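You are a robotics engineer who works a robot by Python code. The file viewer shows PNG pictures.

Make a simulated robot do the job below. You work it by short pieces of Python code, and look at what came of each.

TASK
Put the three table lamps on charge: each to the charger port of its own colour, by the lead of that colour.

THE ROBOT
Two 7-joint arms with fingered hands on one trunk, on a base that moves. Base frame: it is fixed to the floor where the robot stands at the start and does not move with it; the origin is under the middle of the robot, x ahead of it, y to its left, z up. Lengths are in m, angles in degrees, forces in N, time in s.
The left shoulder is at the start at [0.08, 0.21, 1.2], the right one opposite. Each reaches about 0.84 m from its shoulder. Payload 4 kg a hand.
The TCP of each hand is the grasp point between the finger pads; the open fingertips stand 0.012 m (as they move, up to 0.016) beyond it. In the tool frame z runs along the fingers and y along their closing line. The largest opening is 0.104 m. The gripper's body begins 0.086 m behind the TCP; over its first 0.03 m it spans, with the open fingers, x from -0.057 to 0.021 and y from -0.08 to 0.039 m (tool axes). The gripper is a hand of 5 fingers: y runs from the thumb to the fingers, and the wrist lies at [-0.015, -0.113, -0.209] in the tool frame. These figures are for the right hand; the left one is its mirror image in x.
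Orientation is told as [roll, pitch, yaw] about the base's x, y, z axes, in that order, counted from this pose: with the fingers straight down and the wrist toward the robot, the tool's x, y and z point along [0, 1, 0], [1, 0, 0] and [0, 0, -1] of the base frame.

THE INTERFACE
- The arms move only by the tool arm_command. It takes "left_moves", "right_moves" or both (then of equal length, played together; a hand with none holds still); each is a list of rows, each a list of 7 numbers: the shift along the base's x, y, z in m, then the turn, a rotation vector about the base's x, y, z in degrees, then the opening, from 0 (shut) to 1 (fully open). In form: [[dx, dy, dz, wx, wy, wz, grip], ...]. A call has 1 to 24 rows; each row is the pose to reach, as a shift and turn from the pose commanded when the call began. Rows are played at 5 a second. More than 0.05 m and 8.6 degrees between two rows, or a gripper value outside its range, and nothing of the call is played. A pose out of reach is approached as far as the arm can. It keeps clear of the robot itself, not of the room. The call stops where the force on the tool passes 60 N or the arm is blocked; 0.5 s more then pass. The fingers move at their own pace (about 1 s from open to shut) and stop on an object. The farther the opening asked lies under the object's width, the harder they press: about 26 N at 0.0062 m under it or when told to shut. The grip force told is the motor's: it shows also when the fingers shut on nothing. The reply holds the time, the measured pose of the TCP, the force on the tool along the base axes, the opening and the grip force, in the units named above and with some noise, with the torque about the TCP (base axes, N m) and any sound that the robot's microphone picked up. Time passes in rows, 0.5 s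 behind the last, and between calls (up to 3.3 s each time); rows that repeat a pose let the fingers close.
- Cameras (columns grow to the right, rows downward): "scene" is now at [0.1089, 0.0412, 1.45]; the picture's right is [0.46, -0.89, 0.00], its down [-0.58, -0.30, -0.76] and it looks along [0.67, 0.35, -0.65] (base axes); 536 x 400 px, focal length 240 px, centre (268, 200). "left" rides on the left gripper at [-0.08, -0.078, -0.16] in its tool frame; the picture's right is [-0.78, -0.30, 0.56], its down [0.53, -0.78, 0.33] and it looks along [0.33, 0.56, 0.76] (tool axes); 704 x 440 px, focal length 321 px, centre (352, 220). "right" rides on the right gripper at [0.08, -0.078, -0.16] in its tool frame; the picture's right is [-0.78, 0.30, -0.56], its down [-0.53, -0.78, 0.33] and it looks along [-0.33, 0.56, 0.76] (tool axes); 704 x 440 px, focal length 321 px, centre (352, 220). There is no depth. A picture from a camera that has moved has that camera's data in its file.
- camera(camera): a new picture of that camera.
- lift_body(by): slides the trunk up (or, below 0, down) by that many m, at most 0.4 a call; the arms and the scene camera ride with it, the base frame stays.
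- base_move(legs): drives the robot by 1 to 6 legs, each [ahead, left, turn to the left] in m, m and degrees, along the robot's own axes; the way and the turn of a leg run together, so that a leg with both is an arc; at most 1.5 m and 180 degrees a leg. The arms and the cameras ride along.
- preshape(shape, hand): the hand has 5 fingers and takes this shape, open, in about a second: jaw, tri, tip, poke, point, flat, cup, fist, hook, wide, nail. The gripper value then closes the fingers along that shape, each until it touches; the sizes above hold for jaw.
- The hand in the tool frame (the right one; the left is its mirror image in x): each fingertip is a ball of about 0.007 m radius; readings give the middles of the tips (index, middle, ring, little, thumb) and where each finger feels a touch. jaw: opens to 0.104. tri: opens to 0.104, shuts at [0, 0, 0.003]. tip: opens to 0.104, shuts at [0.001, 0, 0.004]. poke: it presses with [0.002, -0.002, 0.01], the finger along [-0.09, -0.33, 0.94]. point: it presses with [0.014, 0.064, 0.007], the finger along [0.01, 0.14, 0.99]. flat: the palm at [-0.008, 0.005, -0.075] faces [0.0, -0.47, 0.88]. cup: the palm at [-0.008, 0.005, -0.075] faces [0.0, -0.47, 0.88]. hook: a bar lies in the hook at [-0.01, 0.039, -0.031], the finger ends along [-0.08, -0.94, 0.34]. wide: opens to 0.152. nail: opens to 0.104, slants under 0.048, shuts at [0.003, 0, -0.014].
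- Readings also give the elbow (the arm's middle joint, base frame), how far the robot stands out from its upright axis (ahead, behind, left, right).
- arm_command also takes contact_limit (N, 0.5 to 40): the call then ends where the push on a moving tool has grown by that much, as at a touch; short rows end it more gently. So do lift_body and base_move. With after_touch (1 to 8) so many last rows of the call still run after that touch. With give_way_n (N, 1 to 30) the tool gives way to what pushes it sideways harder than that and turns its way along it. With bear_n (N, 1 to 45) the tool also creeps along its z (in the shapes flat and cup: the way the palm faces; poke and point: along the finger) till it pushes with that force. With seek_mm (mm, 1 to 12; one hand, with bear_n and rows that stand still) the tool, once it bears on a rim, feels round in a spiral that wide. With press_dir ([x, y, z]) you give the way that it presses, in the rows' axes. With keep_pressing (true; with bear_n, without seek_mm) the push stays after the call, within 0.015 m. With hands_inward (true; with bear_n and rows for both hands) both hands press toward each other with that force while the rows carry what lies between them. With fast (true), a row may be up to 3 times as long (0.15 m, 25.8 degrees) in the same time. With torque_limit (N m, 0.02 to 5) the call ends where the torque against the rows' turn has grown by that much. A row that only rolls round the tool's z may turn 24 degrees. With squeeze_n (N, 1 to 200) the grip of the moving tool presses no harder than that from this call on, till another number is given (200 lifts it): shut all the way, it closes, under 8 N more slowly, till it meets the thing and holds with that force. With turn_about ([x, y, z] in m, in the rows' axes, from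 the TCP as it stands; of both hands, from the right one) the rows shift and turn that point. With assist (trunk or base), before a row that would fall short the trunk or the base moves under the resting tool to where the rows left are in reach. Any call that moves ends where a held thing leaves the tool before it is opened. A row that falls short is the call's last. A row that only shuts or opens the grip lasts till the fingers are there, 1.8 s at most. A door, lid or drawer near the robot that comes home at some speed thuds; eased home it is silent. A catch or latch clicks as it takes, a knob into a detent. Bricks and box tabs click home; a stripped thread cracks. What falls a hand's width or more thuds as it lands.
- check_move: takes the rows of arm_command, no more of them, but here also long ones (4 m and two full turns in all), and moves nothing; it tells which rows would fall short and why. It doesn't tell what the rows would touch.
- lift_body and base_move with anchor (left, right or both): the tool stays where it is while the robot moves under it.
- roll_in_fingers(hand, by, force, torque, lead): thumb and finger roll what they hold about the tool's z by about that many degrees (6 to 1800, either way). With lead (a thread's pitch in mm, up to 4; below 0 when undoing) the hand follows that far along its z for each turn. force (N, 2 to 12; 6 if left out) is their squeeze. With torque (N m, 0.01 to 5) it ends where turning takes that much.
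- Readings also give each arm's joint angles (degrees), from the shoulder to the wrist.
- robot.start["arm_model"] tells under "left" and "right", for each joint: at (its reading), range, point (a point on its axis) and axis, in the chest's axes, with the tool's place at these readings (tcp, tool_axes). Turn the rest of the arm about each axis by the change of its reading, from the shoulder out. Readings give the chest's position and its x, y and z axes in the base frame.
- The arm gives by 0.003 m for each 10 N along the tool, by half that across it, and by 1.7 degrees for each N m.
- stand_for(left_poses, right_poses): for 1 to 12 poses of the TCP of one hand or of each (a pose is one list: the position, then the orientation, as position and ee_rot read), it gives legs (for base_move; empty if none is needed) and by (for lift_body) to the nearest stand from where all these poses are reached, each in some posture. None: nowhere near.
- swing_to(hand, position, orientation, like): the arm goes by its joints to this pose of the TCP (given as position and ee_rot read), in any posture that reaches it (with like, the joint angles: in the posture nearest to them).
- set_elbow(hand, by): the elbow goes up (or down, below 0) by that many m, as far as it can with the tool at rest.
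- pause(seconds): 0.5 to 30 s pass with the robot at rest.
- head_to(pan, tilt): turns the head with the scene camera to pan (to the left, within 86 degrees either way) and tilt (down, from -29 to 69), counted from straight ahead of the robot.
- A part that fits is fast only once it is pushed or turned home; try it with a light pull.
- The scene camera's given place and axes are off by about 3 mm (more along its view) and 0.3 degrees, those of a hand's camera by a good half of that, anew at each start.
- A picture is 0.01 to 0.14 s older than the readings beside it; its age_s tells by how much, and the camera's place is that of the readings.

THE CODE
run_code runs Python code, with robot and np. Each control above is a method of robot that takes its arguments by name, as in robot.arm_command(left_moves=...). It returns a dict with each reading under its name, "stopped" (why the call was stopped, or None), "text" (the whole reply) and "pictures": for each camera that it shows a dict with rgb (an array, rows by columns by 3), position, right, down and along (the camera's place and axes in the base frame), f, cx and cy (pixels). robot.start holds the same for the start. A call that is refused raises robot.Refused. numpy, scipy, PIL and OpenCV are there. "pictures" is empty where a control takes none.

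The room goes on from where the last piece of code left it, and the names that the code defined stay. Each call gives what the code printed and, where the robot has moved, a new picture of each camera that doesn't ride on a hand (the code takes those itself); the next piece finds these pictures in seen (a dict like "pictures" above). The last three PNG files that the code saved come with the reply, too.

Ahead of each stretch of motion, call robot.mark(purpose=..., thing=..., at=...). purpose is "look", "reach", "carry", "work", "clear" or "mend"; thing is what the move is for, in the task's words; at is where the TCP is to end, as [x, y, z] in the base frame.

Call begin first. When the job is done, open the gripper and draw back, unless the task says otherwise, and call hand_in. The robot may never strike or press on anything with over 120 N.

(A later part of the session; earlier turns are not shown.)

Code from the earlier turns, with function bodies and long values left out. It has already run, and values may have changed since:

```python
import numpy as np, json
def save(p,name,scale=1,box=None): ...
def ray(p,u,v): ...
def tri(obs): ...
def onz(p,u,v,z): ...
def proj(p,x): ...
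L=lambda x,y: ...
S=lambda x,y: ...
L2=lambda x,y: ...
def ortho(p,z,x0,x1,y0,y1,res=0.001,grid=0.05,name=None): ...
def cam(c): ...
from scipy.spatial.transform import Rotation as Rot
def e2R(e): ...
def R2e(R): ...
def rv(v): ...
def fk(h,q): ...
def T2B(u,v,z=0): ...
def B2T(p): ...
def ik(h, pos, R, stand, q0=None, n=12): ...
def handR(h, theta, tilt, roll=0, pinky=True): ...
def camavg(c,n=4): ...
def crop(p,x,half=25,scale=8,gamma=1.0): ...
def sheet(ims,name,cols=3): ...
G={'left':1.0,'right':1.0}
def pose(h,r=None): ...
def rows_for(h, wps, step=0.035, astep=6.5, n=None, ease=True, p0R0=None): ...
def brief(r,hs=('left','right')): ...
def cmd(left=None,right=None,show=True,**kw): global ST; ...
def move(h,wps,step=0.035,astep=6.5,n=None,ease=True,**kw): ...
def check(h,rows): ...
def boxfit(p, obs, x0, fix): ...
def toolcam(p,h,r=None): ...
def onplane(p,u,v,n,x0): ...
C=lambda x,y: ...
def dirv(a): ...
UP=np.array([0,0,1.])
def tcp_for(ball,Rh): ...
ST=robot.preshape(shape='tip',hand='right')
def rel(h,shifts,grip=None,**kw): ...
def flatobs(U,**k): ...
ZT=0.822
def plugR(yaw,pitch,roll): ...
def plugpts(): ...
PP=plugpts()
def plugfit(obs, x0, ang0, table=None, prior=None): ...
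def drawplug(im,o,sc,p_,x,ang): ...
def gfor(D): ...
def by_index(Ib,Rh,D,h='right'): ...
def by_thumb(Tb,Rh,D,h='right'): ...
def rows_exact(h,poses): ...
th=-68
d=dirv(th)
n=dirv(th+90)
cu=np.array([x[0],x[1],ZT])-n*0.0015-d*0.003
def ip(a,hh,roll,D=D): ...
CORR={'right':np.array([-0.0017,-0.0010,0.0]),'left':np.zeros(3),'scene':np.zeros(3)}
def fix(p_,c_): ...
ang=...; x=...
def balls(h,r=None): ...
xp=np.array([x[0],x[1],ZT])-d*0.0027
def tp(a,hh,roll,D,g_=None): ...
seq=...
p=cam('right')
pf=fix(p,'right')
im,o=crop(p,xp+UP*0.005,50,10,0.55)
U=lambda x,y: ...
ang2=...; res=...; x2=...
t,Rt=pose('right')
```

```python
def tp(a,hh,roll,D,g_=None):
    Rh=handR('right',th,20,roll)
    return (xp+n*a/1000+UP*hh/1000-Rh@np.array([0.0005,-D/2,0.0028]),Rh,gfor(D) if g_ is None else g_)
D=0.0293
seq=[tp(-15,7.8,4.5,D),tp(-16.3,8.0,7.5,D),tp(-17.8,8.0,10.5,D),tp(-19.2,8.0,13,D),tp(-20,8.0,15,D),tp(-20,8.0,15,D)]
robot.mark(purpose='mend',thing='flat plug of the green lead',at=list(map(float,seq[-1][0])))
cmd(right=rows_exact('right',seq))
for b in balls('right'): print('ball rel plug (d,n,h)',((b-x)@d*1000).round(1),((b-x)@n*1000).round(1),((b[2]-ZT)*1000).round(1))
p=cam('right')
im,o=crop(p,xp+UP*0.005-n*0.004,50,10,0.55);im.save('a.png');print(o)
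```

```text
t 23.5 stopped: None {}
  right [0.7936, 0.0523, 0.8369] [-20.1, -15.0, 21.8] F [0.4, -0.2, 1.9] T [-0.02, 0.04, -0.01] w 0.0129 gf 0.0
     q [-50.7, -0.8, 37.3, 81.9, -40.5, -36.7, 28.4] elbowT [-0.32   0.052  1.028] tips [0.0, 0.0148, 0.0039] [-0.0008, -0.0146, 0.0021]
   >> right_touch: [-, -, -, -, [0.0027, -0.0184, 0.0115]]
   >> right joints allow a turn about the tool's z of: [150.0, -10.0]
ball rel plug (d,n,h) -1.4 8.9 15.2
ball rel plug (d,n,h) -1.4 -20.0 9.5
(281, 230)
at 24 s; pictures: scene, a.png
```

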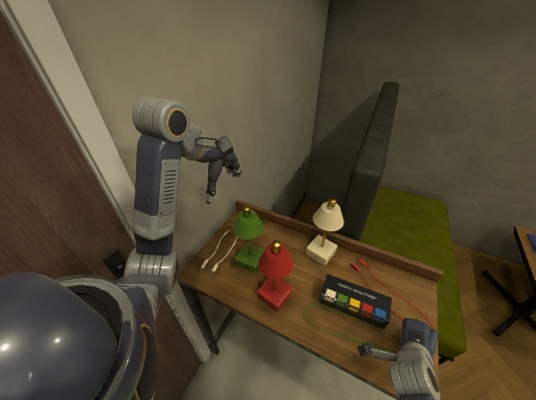

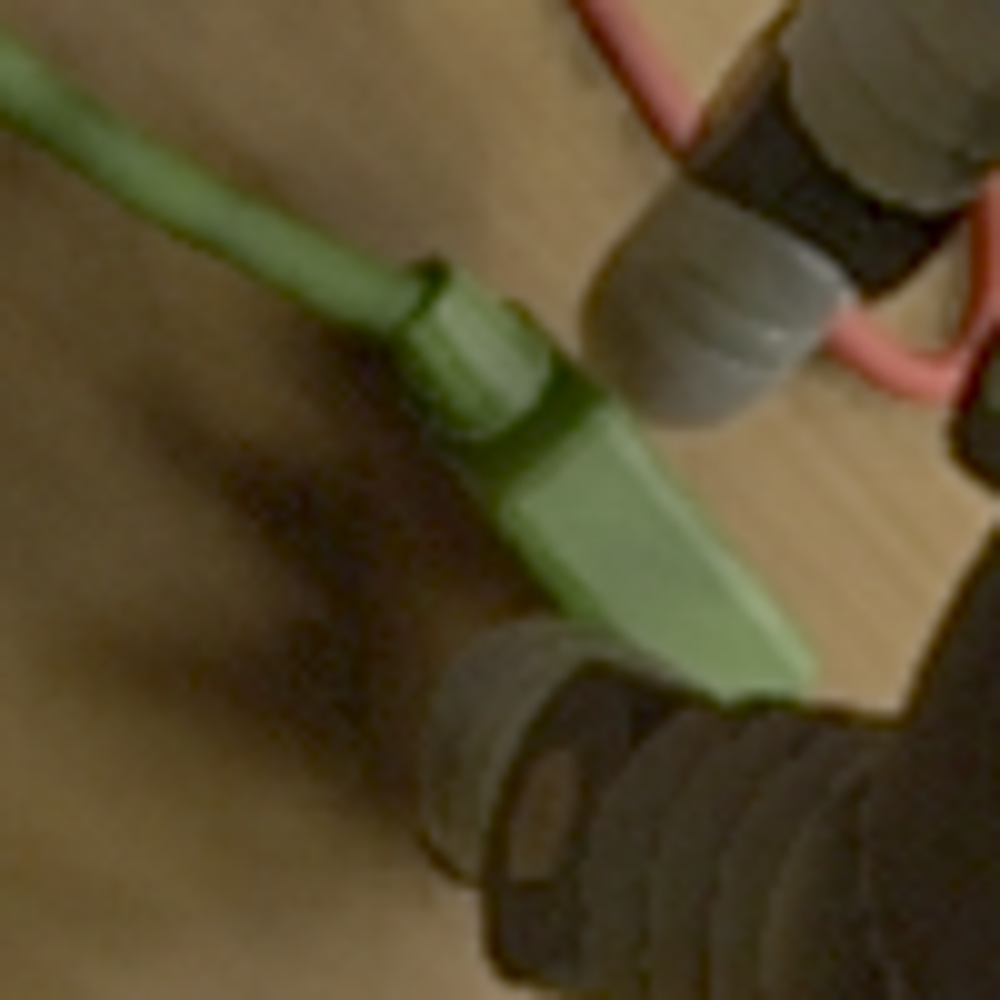

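```python
p=cam('right');pf=fix(p,'right')
im,o=crop(p,xp+UP*0.005-n*0.004,50,10,0.55);im.save('a.png');print(o)
save(p,'r.png',1.5)
```

```text
(281, 230)
at 24 s; pictures: a.png, r.png
```

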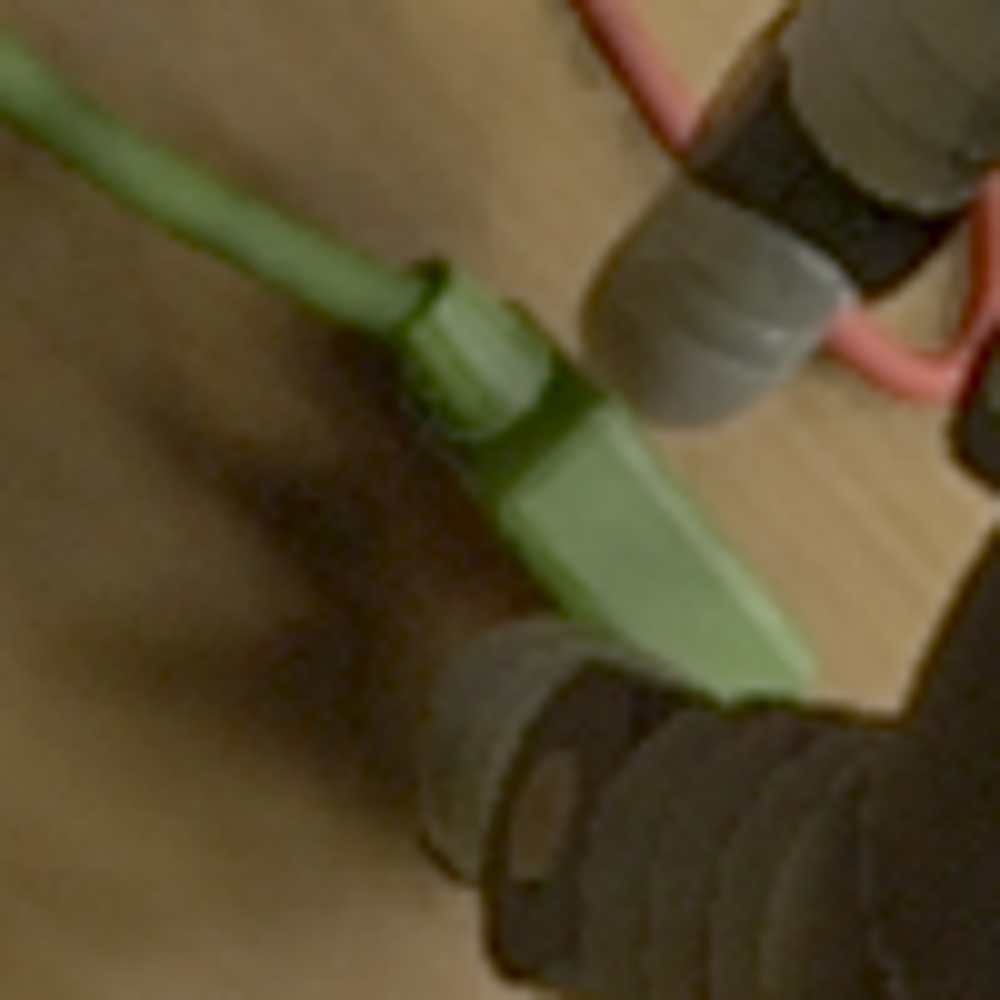

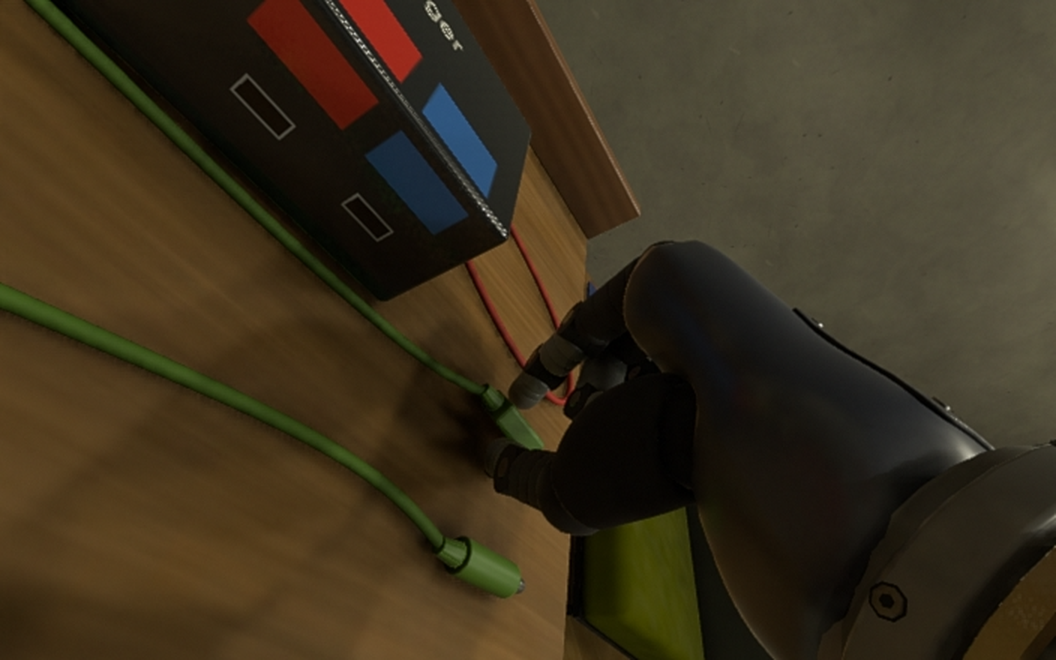

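```python
ZT=0.8212
U=lambda x,y:(o[0]+x/10,o[1]+y/10)
x2,ang2,res=plugfit([(pf,'rbr',U(497,502)),(pf,'rtr',U(606,398)),(pf,'ftr',U(825,675)),(pf,'rtl',U(520,298))],xp+UP*0.008,[-72,0,-40],ZT)
print(x2,ang2,res,(x2-x)@n,(x2-x)@d)
drawplug(im,o,10,pf,x2,ang2).save('a.png')
def section(x2,ang2,h='right'):
    for k in('tl','tr','br','bl'):
        b=x2+plugR(*ang2)@(PP['r'+k]*[0.2,1,1]);print(k,((b-x)@n*1000).round(1),((b[2]-ZT)*1000).round(1))
    for b in balls(h): print('ball (d,n,h)',((b-x2)@d*1000).round(1),((b-x)@n*1000).round(1),((b[2]-ZT)*1000).round(1))
section(x2,ang2)
```

```text
[0.80008858 0.04793046 0.82935158] [-77.32918105  -0.66994308 -38.70642137] [-0.4 -0.4  0.2  0.2  0.  -0.4  0.2  0.6  0.  -0.3] -0.0019148258398976022 0.0036833172849699693
tl 6.8 7.1
tr -4.4 16.2
br -9.8 9.3
bl 1.4 0.2
ball (d,n,h) -5.1 8.9 16.0
ball (d,n,h) -5.1 -20.0 10.3
at 24 s; pictures: a.png
```

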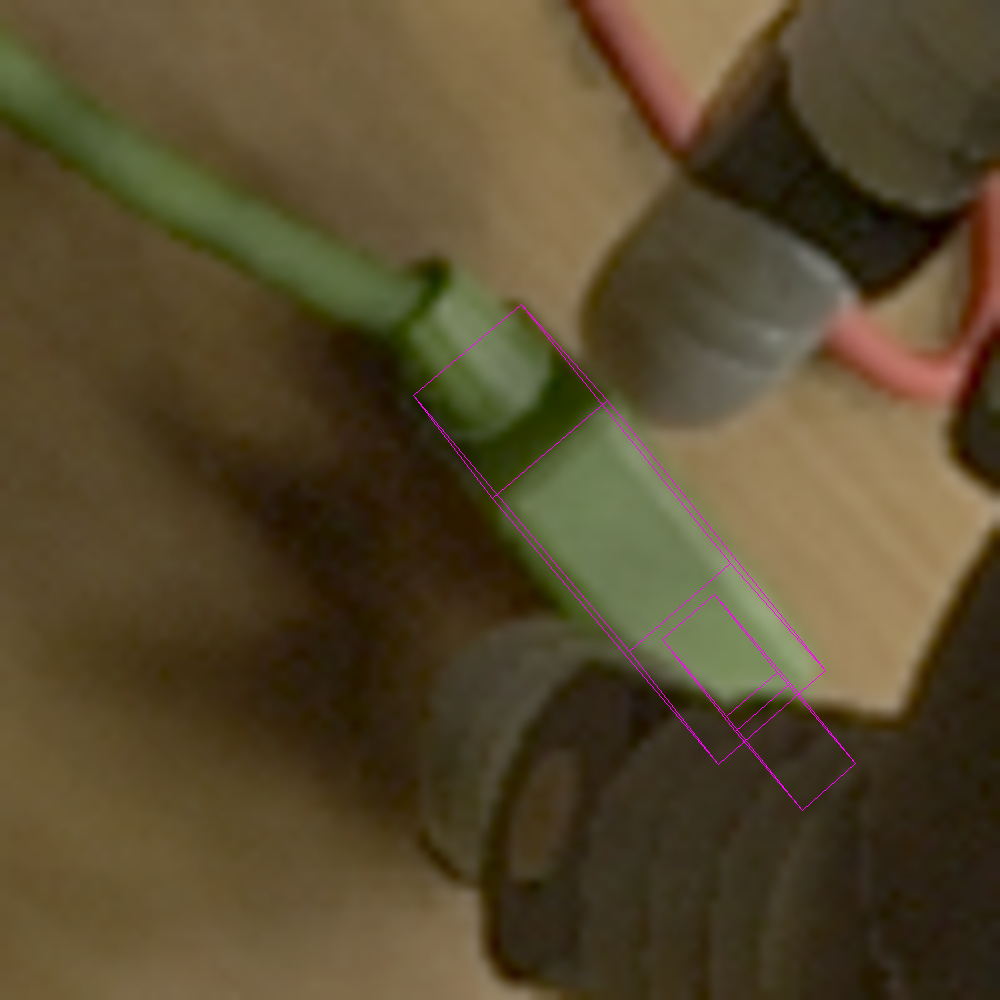

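```python
def sect(phi,W=14.7,H=8.9,N=40):
    cs=np.array([[-W/2,-H/2],[W/2,-H/2],[W/2,H/2],[-W/2,H/2],[-W/2,-H/2]])
    pts=np.concatenate([np.linspace(cs[i],cs[i+1],N) for i in range(4)])
    a=np.radians(phi);q=pts@np.array([[np.cos(a),np.sin(a)],[-np.sin(a),np.cos(a)]]);q[:,1]-=q[:,1].min();return q
def play(phi,D,hT,hI,RT=7.8,RI=7.0):
    q=sect(phi);dx=np.sqrt(D*D-(hI-hT)**2)
    m=abs(q[:,1]-hT)<RT;lo=(np.sqrt(RT**2-(q[m,1]-hT)**2)-q[m,0]).max() if m.any() else -99
    m=abs(q[:,1]-hI)<RI;hi=(dx-np.sqrt(RI**2-(q[m,1]-hI)**2)-q[m,0]).min() if m.any() else 99
    return hi-lo
for D_ in(28.4,29.4,30.2):
  for hT in(8,9.5):
    for hI in(7.2,10,12,13,14,15):
        a=min(play(f,D_,hT,hI) for f in range(-40,-5,3));b=[play(f,D_,hT,hI) for f in range(0,75,3)]
        k=next((i*3 for i,v in enumerate(b) if v<0),None)
        print(D_,hT,hI,'first pass %.1f flat %.1f block %.1f caught at'%(a,b[0],min(b)),k)
```

```text
28.4 8 7.2 first pass -3.6 flat -1.1 block -3.6 caught at 0
28.4 8 10 first pass -3.2 flat -1.1 block -3.4 caught at 0
28.4 8 12 first pass -2.4 flat -0.7 block -3.1 caught at 0
28.4 8 13 first pass -1.7 flat -0.2 block -2.8 caught at 0
28.4 8 14 first pass -0.6 flat 0.5 block -2.5 caught at 3
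28.4 8 15 first pass 1.2 flat 1.6 block -2.1 caught at 6
28.4 9.5 7.2 first pass -3.6 flat -1.2 block -3.5 caught at 0
28.4 9.5 10 first pass -3.0 flat -1.0 block -3.0 caught at 0
28.4 9.5 12 first pass -1.9 flat -0.5 block -2.5 caught at 0
28.4 9.5 13 first pass -1.1 flat 0.0 block -2.2 caught at 3
28.4 9.5 14 first pass 0.2 flat 0.8 block -1.8 caught at 6
28.4 9.5 15 first pass 1.8 flat 2.0 block -1.2 caught at 9
29.4 8 7.2 first pass -2.6 flat -0.1 block -2.6 caught at 0
29.4 8 10 first pass -2.2 flat -0.1 block -2.4 caught at 0
29.4 8 12 first pass -1.4 flat 0.4 block -2.1 caught at 6
29.4 8 13 first pass -0.7 flat 0.8 block -1.8 caught at 9
29.4 8 14 first pass 0.4 flat 1.5 block -1.5 caught at 15
29.4 8 15 first pass 2.2 flat 2.6 block -1.1 caught at 30
29.4 9.5 7.2 first pass -2.6 flat -0.2 block -2.5 caught at 0
29.4 9.5 10 first pass -2.0 flat 0.0 block -2.0 caught at 3
29.4 9.5 12 first pass -0.9 flat 0.5 block -1.5 caught at 15
29.4 9.5 13 first pass -0.1 flat 1.0 block -1.2 caught at 24
29.4 9.5 14 first pass 1.2 flat 1.8 block -0.7 caught at 33
29.4 9.5 15 first pass 2.8 flat 3.0 block -0.2 caught at 42
30.2 8 7.2 first pass -1.8 flat 0.7 block -1.8 caught at 12
30.2 8 10 first pass -1.4 flat 0.7 block -1.6 caught at 21
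30.2 8 12 first pass -0.6 flat 1.2 block -1.3 caught at 27
30.2 8 13 first pass 0.1 flat 1.6 block -1.0 caught at 30
30.2 8 14 first pass 1.2 flat 2.3 block -0.7 caught at 36
30.2 8 15 first pass 3.0 flat 3.4 block -0.3 caught at 45
30.2 9.5 7.2 first pass -1.8 flat 0.6 block -1.7 caught at 12
30.2 9.5 10 first pass -1.2 flat 0.8 block -1.2 caught at 21
30.2 9.5 12 first pass -0.1 flat 1.3 block -0.7 caught at 30
30.2 9.5 13 first pass 0.7 flat 1.8 block -0.4 caught at 36
30.2 9.5 14 first pass 2.0 flat 2.6 block 0.1 caught at None
30.2 9.5 15 first pass 3.6 flat 3.8 block 0.6 caught at None
at 24 s; pictures: none, as the robot has not moved
```

```python
xp=np.array([x[0],x[1],ZT])-d*0.0015
seq=[tp(-20.5,10.0,13.5,D),tp(-21.2,9.7,12,D),tp(-21.5,9.7,12,D)]
cmd(right=rows_exact('right',seq))
p=cam('right');pf=fix(p,'right')
im,o=crop(p,xp+UP*0.005-n*0.004,50,10,0.55);im.save('a.png');print(o)
section(x2,ang2)
```

```text
t 24.7 stopped: None {}
  right [0.7923, 0.0507, 0.8379] [-19.9, -12.0, 22.2] F [0.2, -0.3, 0.4] T [0.01, 0.01, -0.02] w 0.015 gf 0.1
     q [-49.7, 0.6, 38.0, 82.4, -35.4, -39.1, 21.1] elbowT [-0.312  0.056  1.028] tips [0.0, 0.0148, 0.0039] [0.002, -0.0151, 0.0031]
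   >> right_touch: [[0.0028, 0.01, 0.0079], -, -, -, [0.0037, -0.0192, 0.0124]]
   >> right joints allow a turn about the tool's z of: [150.0, -10.0]
(281, 229)
tl 6.8 7.1
tr -4.4 16.2
br -9.8 9.3
bl 1.4 0.2
ball (d,n,h) -4.2 7.1 16.2
ball (d,n,h) -6.3 -22.1 10.0
at 25 s; pictures: scene, a.png
```

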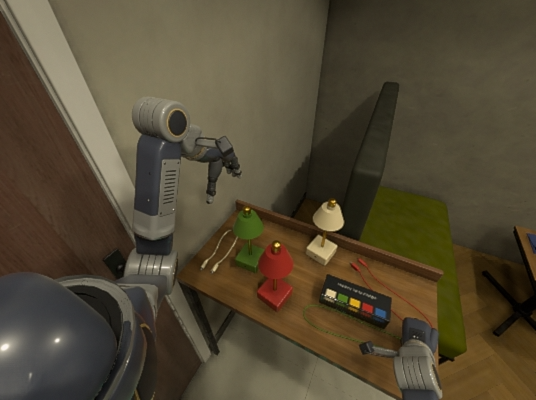

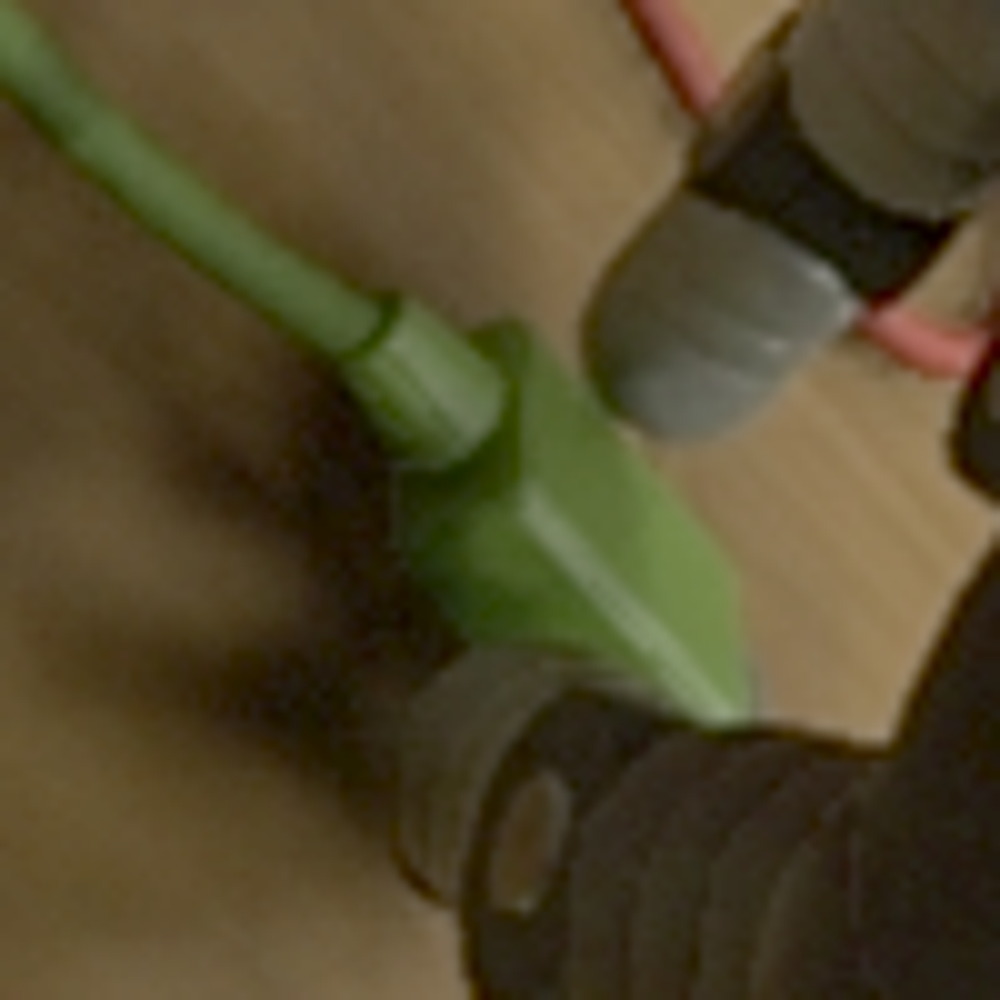

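```python
p=cam('right');pf=fix(p,'right')
im,o=crop(p,xp+UP*0.005-n*0.004,50,10,0.55);im.save('b.png')
U=lambda x,y:(o[0]+x/10,o[1]+y/10)
x2,ang2,res=plugfit([(pf,'rbr',U(392,535)),(pf,'rtr',U(522,492)),(pf,'rtl',U(527,312)),(pf,'ftl',U(742,575))],xp+UP*0.005,[-76,0,0],ZT)
print(x2,ang2,res)
drawplug(im,o,10,pf,x2,ang2).save('a.png');section(x2,ang2)
t,Rt=pose('right')
for tc_ in (ST['right_touch'][0],ST['right_touch'][4]):
    b=t+Rt@np.array(tc_);print('touch',((b-x2)@d*1000).round(1),((b-x)@n*1000).round(1),((b[2]-ZT)*1000).round(1))
```

```text
[0.79672567 0.04772208 0.8273131 ] [-75.39615142  -0.69503354 -13.244995  ] [-0.   0.5 -0.3 -0.7  0.3  0.4  0.  -0.2  0.  -0.3]
tl 3.3 8.8
tr -10.8 12.1
br -12.8 3.5
bl 1.3 0.2
ball (d,n,h) -3.1 7.1 16.2
ball (d,n,h) -5.2 -22.1 10.0
touch -4.4 3.4 10.6
touch -3.6 -24.2 0.1
at 25 s; pictures: b.png, a.png
```

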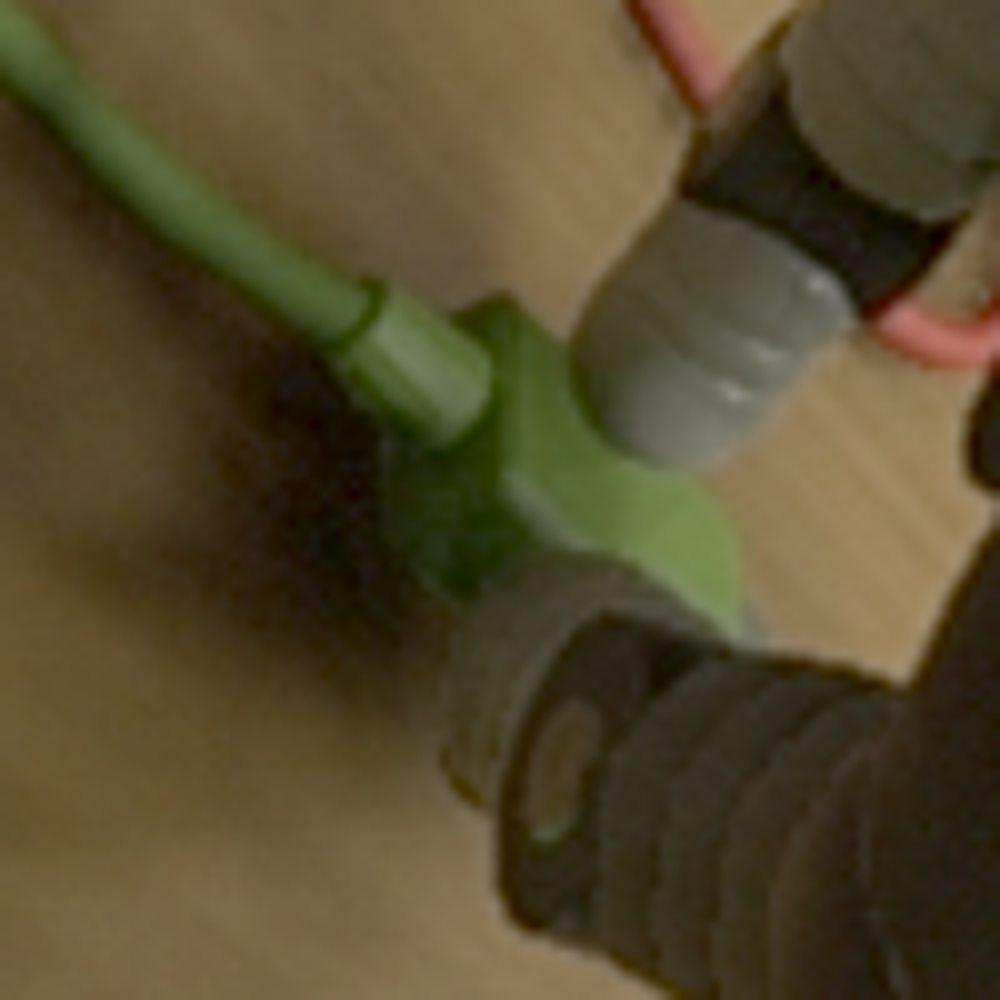

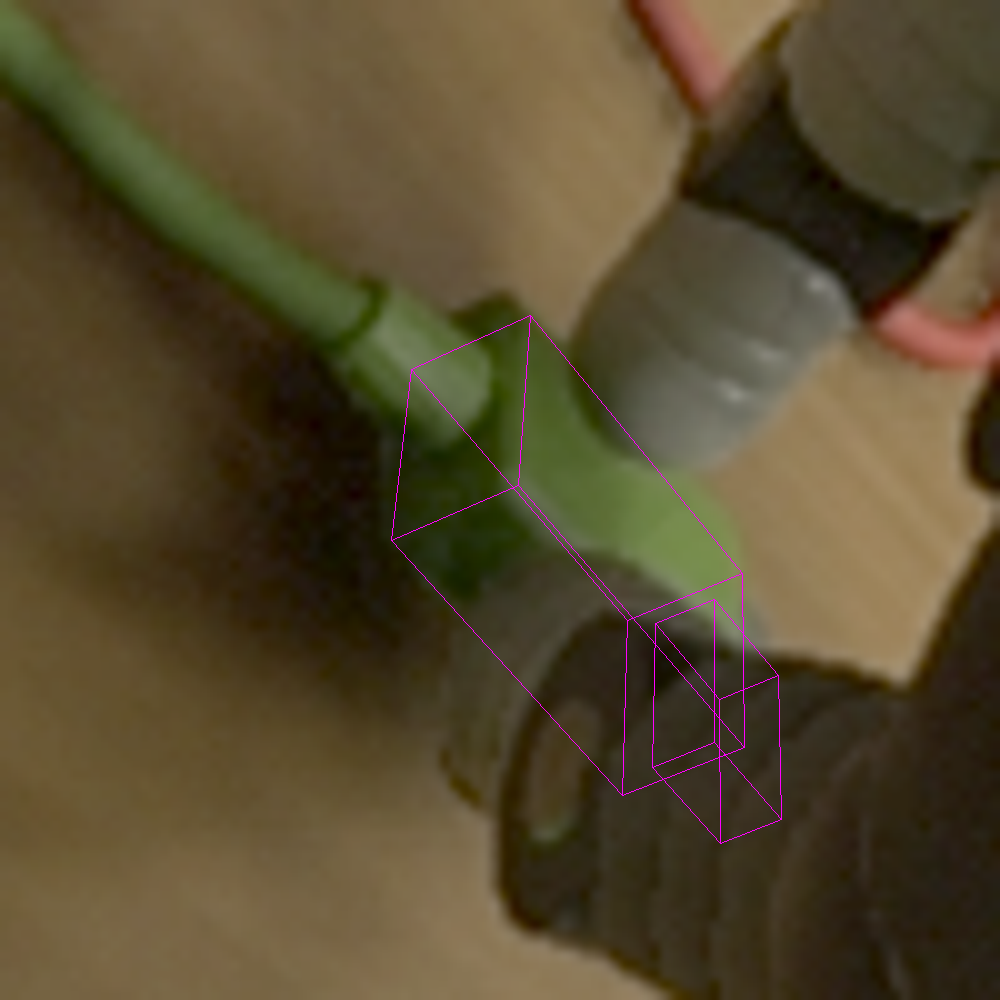

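```python
ST=robot.pause(seconds=0.5);brief(ST,['right'])
p=cam('right');pf=fix(p,'right')
im,o=crop(p,xp+UP*0.005-n*0.004,50,10,0.55);im.save('b.png');print(o)
section(x2,ang2)
t,Rt=pose('right')
for tc_ in (ST.get('right_touch') or []):
    if tc_ is not None and tc_!='-':
        b=t+Rt@np.array(tc_);print('touch',((b-x2)@d*1000).round(1),((b-x)@n*1000).round(1),((b[2]-ZT)*1000).round(1))
```

```text
t 25.9 stopped: None {}
  right [0.7923, 0.0512, 0.8382] [-19.9, -12.1, 22.2] F [-0.1, 0.4, 3.3] T [0.01, -0.03, -0.02] w 0.012 gf 2.7
     q [-49.8, 0.6, 38.0, 82.4, -35.6, -39.0, 21.3] elbowT [-0.312  0.056  1.028] tips [0.0008, 0.0093, 0.0023] [0.0, -0.0121, 0.0026]
   >> left_mean force: [0.0, 0.13, -0.22]
   >> right_mean force: [-0.36, 0.0, 2.85]
   >> right_touch: [[0.0022, 0.0087, 0.0082], -, -, -, [0.0013, -0.0064, 0.0056]]
(281, 230)
tl 3.3 8.8
tr -10.8 12.1
br -12.8 3.5
bl 1.3 0.2
ball (d,n,h) -4.9 1.7 16.6
ball (d,n,h) -4.0 -19.2 12.1
touch -4.2 2.4 10.6
touch -4.2 -13.0 10.1
at 26 s; pictures: scene, b.png
```

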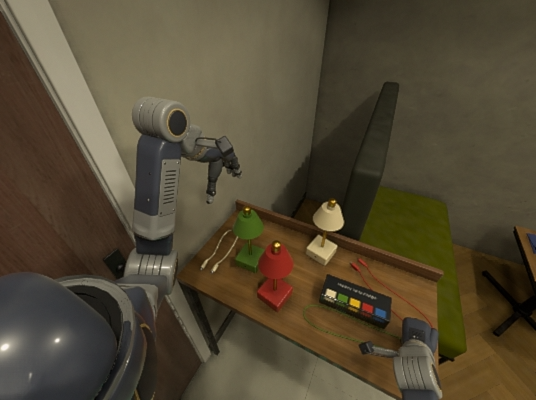

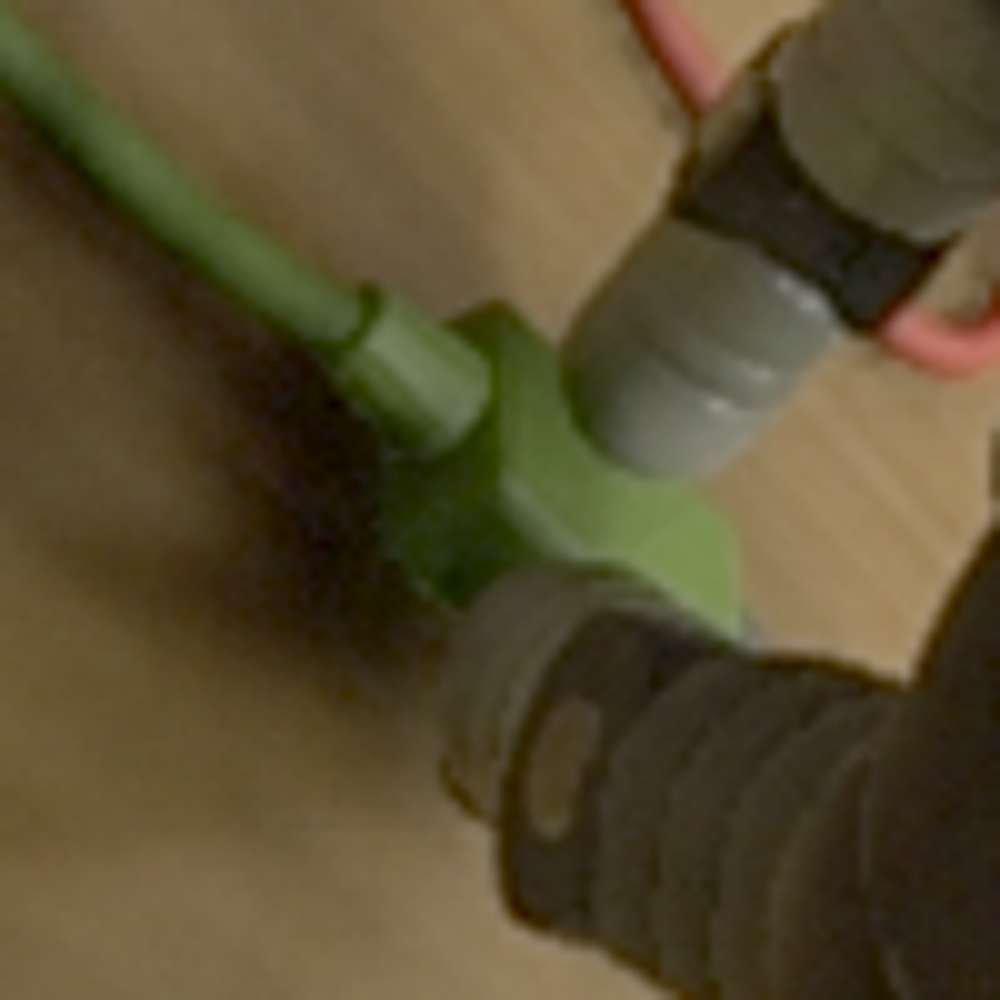

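```python
ZT=0.8214;PL,PW,PH=0.0265,0.015,0.0093;PP=plugpts()
xp=np.array([x[0],x[1],ZT])-d*0.0015
def ixp(a,hh,roll,D,g_=None):
    Rh=handR('right',th,20,roll)
    return (xp+n*a/1000+UP*hh/1000-Rh@np.array([0.0005,D/2-0.0002,0.0039]),Rh,gfor(D) if g_ is None else g_)
D=0.0307
cmd(right=rows_exact('right',[ixp(4.8,16.6,10.5,D)]*3))
p=cam('right');pf=fix(p,'right')
im,o=crop(p,xp+UP*0.005-n*0.004,50,10,0.55);im.save('b.png');print(o)
def touches(h='right'):
    t,Rt=pose(h)
    for b in balls(h): print('ball',((b-xp)@d*1000).round(1),((b-xp)@n*1000).round(1),((b[2]-ZT)*1000).round(1))
    for i,tc_ in enumerate(ST.get(h+'_touch') or []):
        if tc_ is not None and tc_!='-':
            b=t+Rt@np.array(tc_);print('touch',i,((b-xp)@d*1000).round(1),((b-xp)@n*1000).round(1),((b[2]-ZT)*1000).round(1))
touches()
```

```text
t 26.9 stopped: None {}
  right [0.7887, 0.0513, 0.8367] [-20.1, -10.5, 21.7] F [0.5, 0.0, 2.4] T [0.03, -0.03, -0.02] w 0.0161 gf 0.0
     q [-49.7, 1.2, 38.0, 82.7, -34.7, -41.3, 19.8] elbowT [-0.31   0.058  1.029] tips [0.0006, 0.0118, 0.0032] [-0.0002, -0.0141, 0.0022]
   >> left_mean force: [-0.54, -0.08, -0.17]
   >> right_mean force: [-0.26, -0.17, 2.43]
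   >> right_touch: [[0.0013, 0.0104, 0.0088], -, -, -, -]
   >> right joints allow a turn about the tool's z of: [150.0, -190.0]
(283, 223)
ball -1.6 1.0 14.3
ball -1.3 -24.7 10.8
touch 0 -0.3 0.6 8.6
at 27 s; pictures: scene, b.png
```

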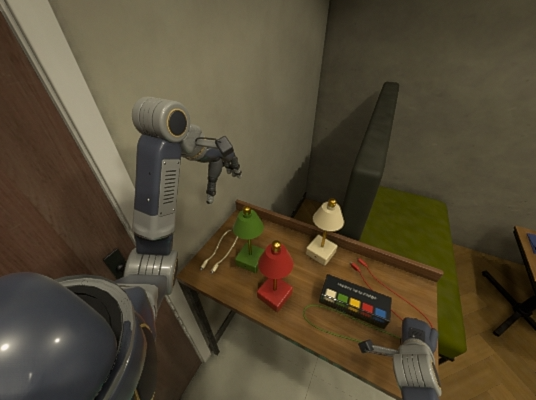

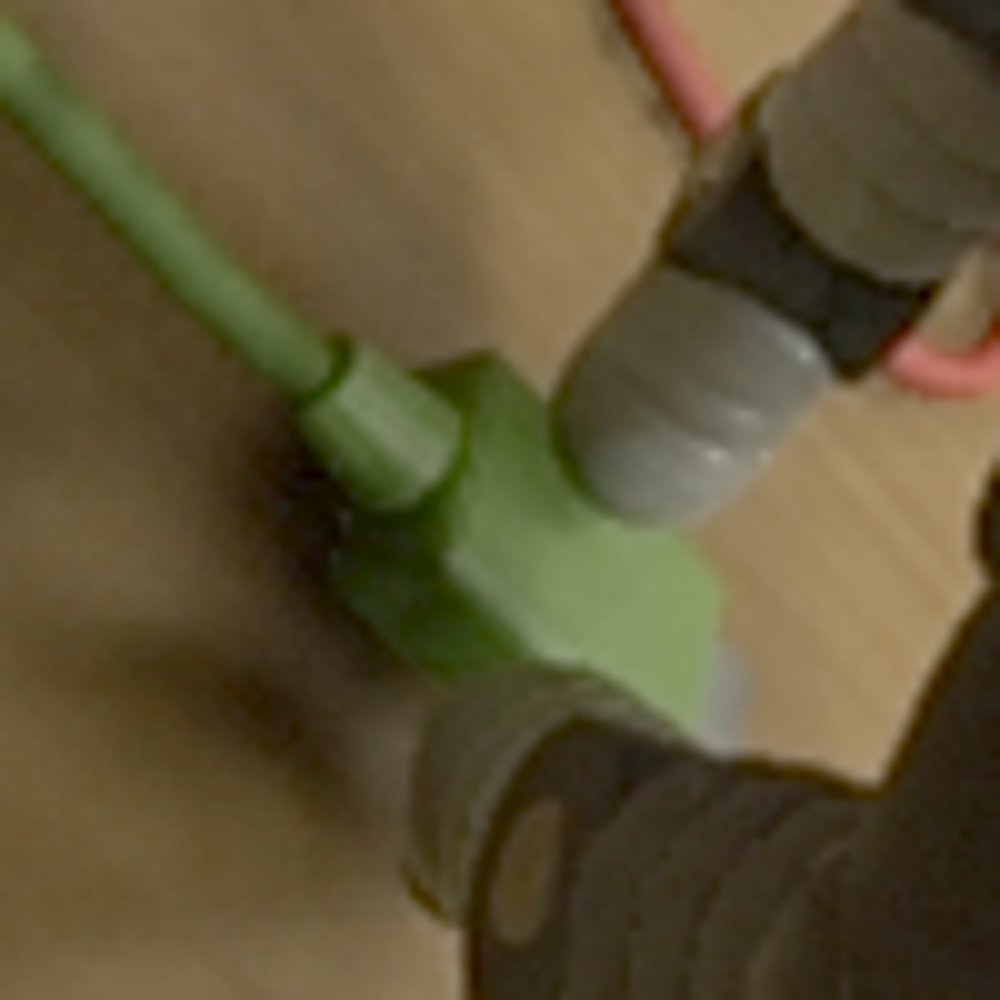

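```python
PL,PW,PH=0.0262,0.0147,0.0089;PP=plugpts()
p=cam('right');pf=fix(p,'right')
im,o=crop(p,xp+UP*0.005-n*0.004,50,10,0.55);print(o)
U=lambda x,y:(o[0]+x/10,o[1]+y/10)
x2,ang2,res=plugfit([(pf,'rbr',U(326,588)),(pf,'rtr',U(446,558)),(pf,'rtl',U(494,347)),(pf,'ftl',U(725,588)),(pf,'mtl',U(752,678))],xp+UP*0.005,[-76,0,0],ZT)
print(x2,ang2,res)
drawplug(im,o,10,pf,x2,ang2).save('a.png');section(x2,ang2)
```

```text
(283, 224)
[0.79328484 0.04838998 0.8260808 ] [-70.73416761   0.19934301  -1.43991012] [ 0.1 -0.3 -0.  -0.3  0.   0.8 -0.5 -0.1  0.3 -0.1  0.   0.1]
tl -0.5 8.9
tr -15.2 9.3
br -15.4 0.4
bl -0.7 0.0
ball (d,n,h) -3.8 1.0 14.3
ball (d,n,h) -3.5 -24.7 10.8
at 27 s; pictures: a.png
```

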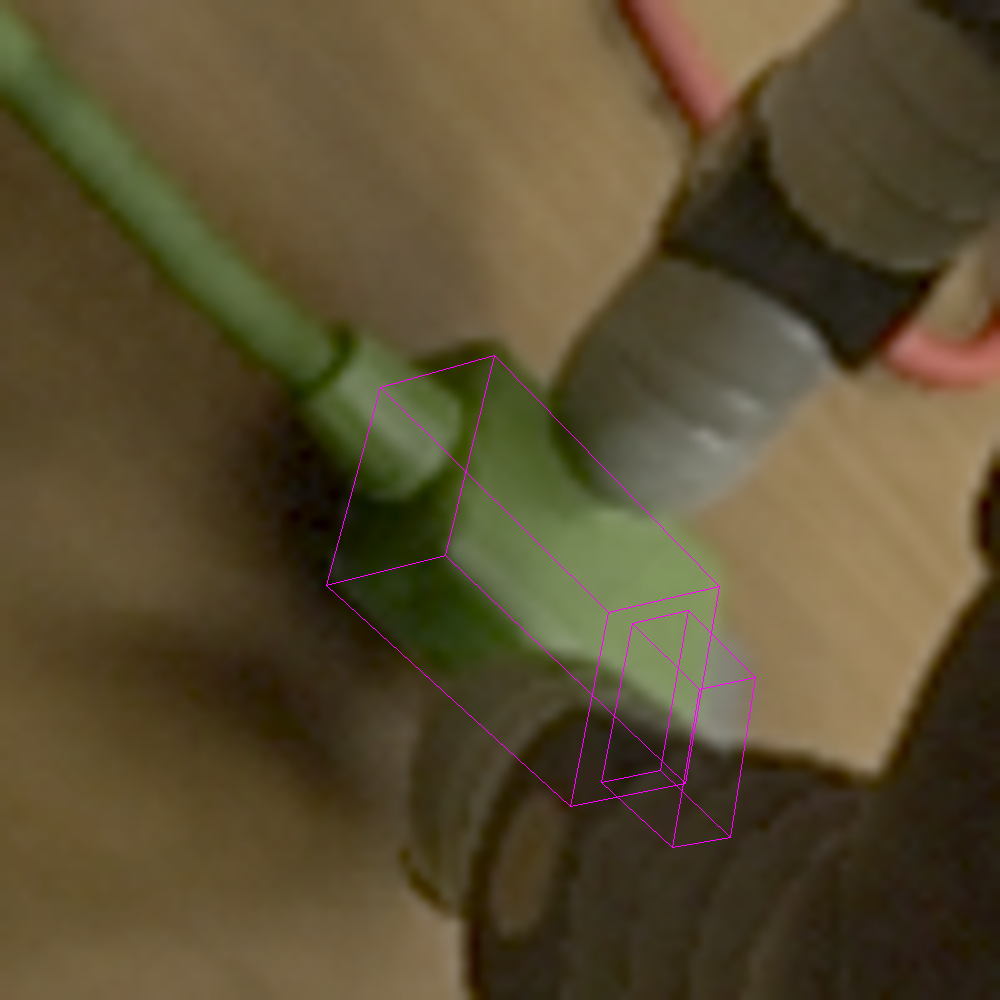

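```python
CP={}
t,Rt=pose('right');CP['right']=(t-UP*0.0006,Rt)
_cmd=cmd
def cmd(left=None,right=None,show=True,**kw):
    r=_cmd(left,right,show,**kw)
    for h,rows in(('left',left),('right',right)):
        if rows is None: continue
        if r['stopped'] or h not in CP or any(k in kw for k in('bear_n','give_way_n','turn_about','assist')): CP[h]=pose(h)
        else: CP[h]=(CP[h][0]+np.array(rows[-1][:3]),rv(rows[-1][3:6])@CP[h][1])
    return r
def rows_exact(h,poses):
    p0,Ra=CP.get(h) or pose(h)
    return [list(np.array(p_)-p0)+list(np.degrees(Rot.from_matrix(R_@Ra.T).as_rotvec()))+[g_] for p_,R_,g_ in poses]
cmd(right=rows_exact('right',[ixp(6.0,13.2,9,D),ixp(7.7,12.6,8,D),ixp(9,12.0,7,D)]))
touches()
p=cam('right');pf=fix(p,'right')
im,o=crop(p,xp+UP*0.005-n*0.004,50,10,0.55);im.save('b.png');print(o)
```

```text
t 28.1 stopped: None {}
  right [0.7941, 0.05, 0.8363] [-19.8, -6.9, 22.3] F [-0.2, 0.6, 2.3] T [-0.01, -0.01, 0.0] w 0.0136 gf 0.1
     q [-47.5, 4.6, 39.2, 82.0, -30.0, -44.1, 10.7] elbowT [-0.297  0.076  1.028] tips [0.0012, 0.0121, 0.0039] [-0.0002, -0.0141, 0.0022]
   >> right_touch: [[0.0021, 0.0098, 0.0082], -, -, -, -]
   >> right joints allow a turn about the tool's z of: [140.0, -170.0]
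ball 1.1 5.8 12.3
ball 2.0 -20.4 11.2
touch 0 1.8 4.1 7.7
(279, 228)
at 28 s; pictures: scene, b.png
```

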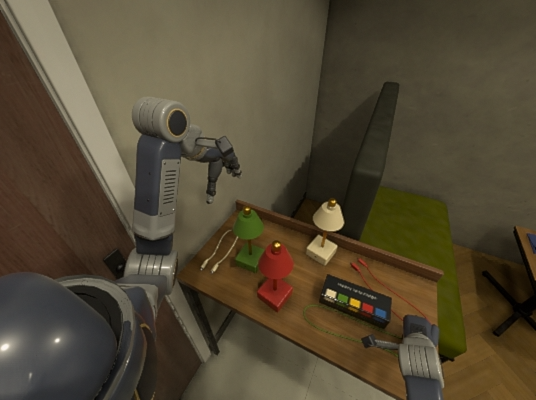

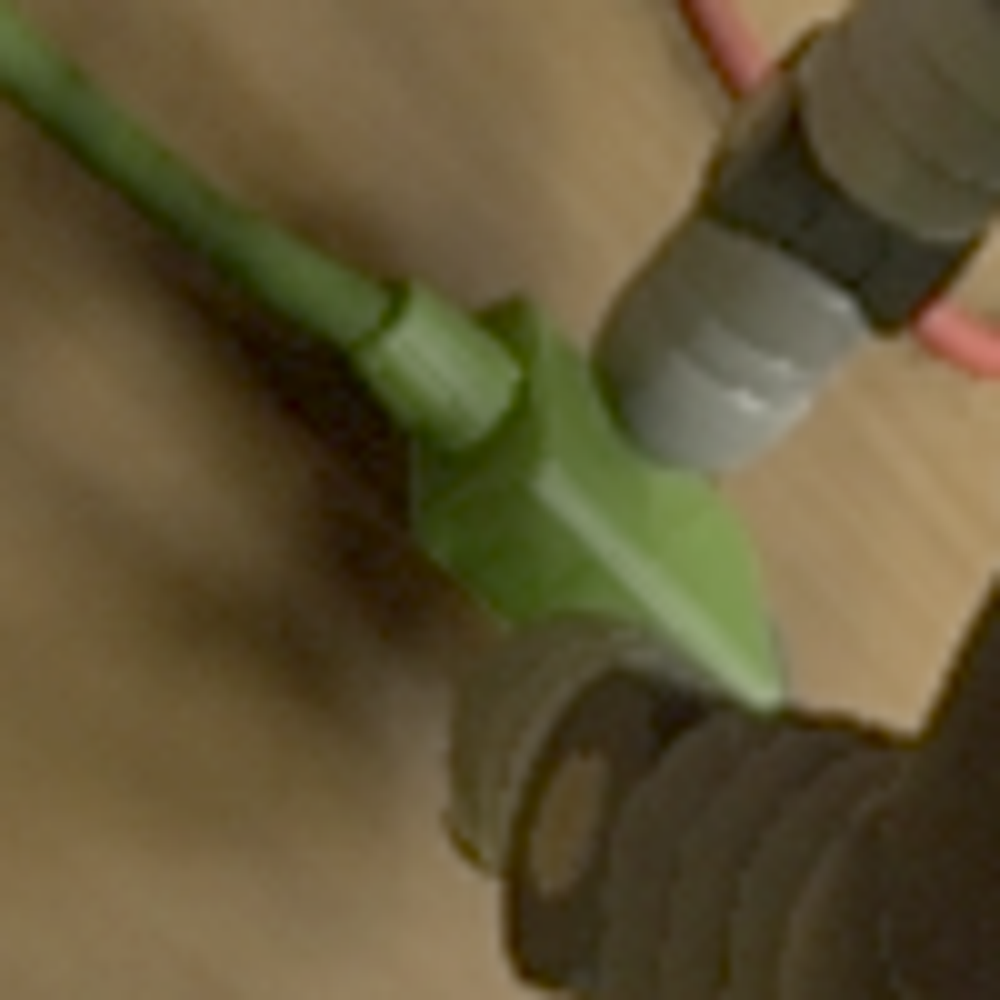

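```python
def turn_rows(h,steps,grip=None):
    return [list(s)+list(w)+[G[h] if grip is None else grip] for s,w in steps]
cmd(right=turn_rows('right',[(-n*0.0005+UP*0.0002,d*2.5),(-n*0.001+UP*0.0003,d*5),(-n*0.001+UP*0.0003,d*5)]))
touches()
p=cam('right');pf=fix(p,'right')
im,o=crop(p,xp+UP*0.005-n*0.004,50,10,0.55);im.save('b.png');print(o)
```

```text
t 32.5 stopped: None {}
  right [0.7931, 0.0495, 0.8371] [-19.8, -11.9, 22.2] F [0.6, 0.7, 1.8] T [0.01, 0.01, -0.01] w 0.0169 gf 0.1
     q [-49.2, 0.7, 38.0, 82.4, -34.9, -38.9, 20.4] elbowT [-0.313  0.058  1.026] tips [0.0014, 0.0119, 0.0029] [-0.0002, -0.0141, 0.0022]
   >> right_touch: [[0.0031, 0.0079, 0.0081], -, -, -, -]
   >> right joints allow a turn about the tool's z of: [150.0, -10.0]
ball 0.7 4.5 15.0
ball 2.1 -21.2 10.8
touch 0 0.9 1.7 8.8
(281, 226)
at 33 s; pictures: scene, b.png
```

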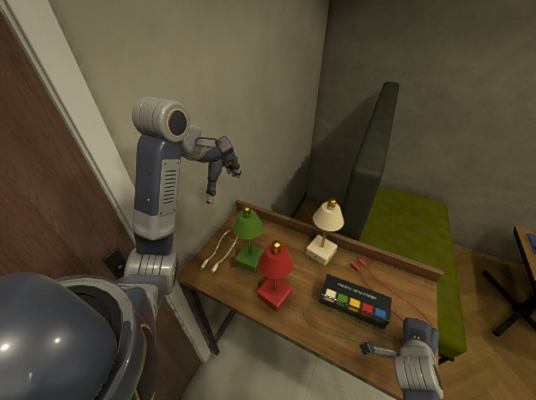

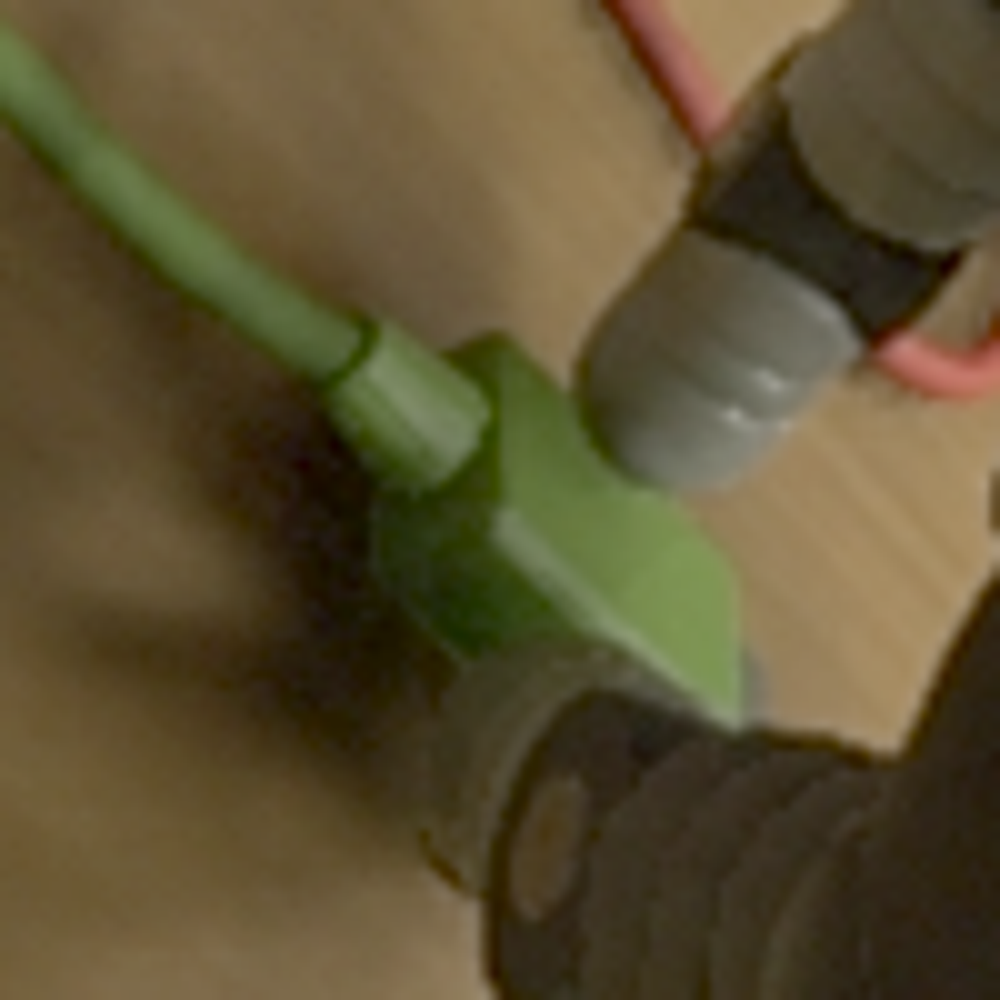

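```python
D=0.0297
seq=[ixp(3,21,13,0.036),ixp(-3,28,18,0.036),ixp(-9,30,23,0.036),ixp(-12,29,26,D),ixp(-12.5,28,27,D),ixp(-12.5,28,27,D)]
robot.mark(purpose='mend',thing='flat plug of the green lead',at=list(map(float,seq[-1][0])))
cmd(right=rows_exact('right',seq))
touches()
p=cam('right');pf=fix(p,'right')
im,o=crop(p,xp+UP*0.008-n*0.016,50,10,0.55);im.save('b.png');print(o)
```

```text
t 34.2 stopped: None {}
  right [0.7744, 0.0432, 0.8455] [-19.9, -26.9, 22.2] F [1.1, -0.2, -0.1] T [-0.04, 0.02, 0.01] w 0.0128 gf 0.1
     q [-55.6, -12.1, 32.1, 84.1, -65.3, -33.4, 64.8] elbowT [-0.35  -0.002  1.038] tips [0.0007, 0.0123, 0.0035] [0.0004, -0.0128, 0.0031]
   >> right joints allow a turn about the tool's z of: [160.0, -60.0]
ball 0.4 -14.9 26.5
ball 0.7 -37.5 15.6
(270, 226)
at 34 s; pictures: scene, b.png
```

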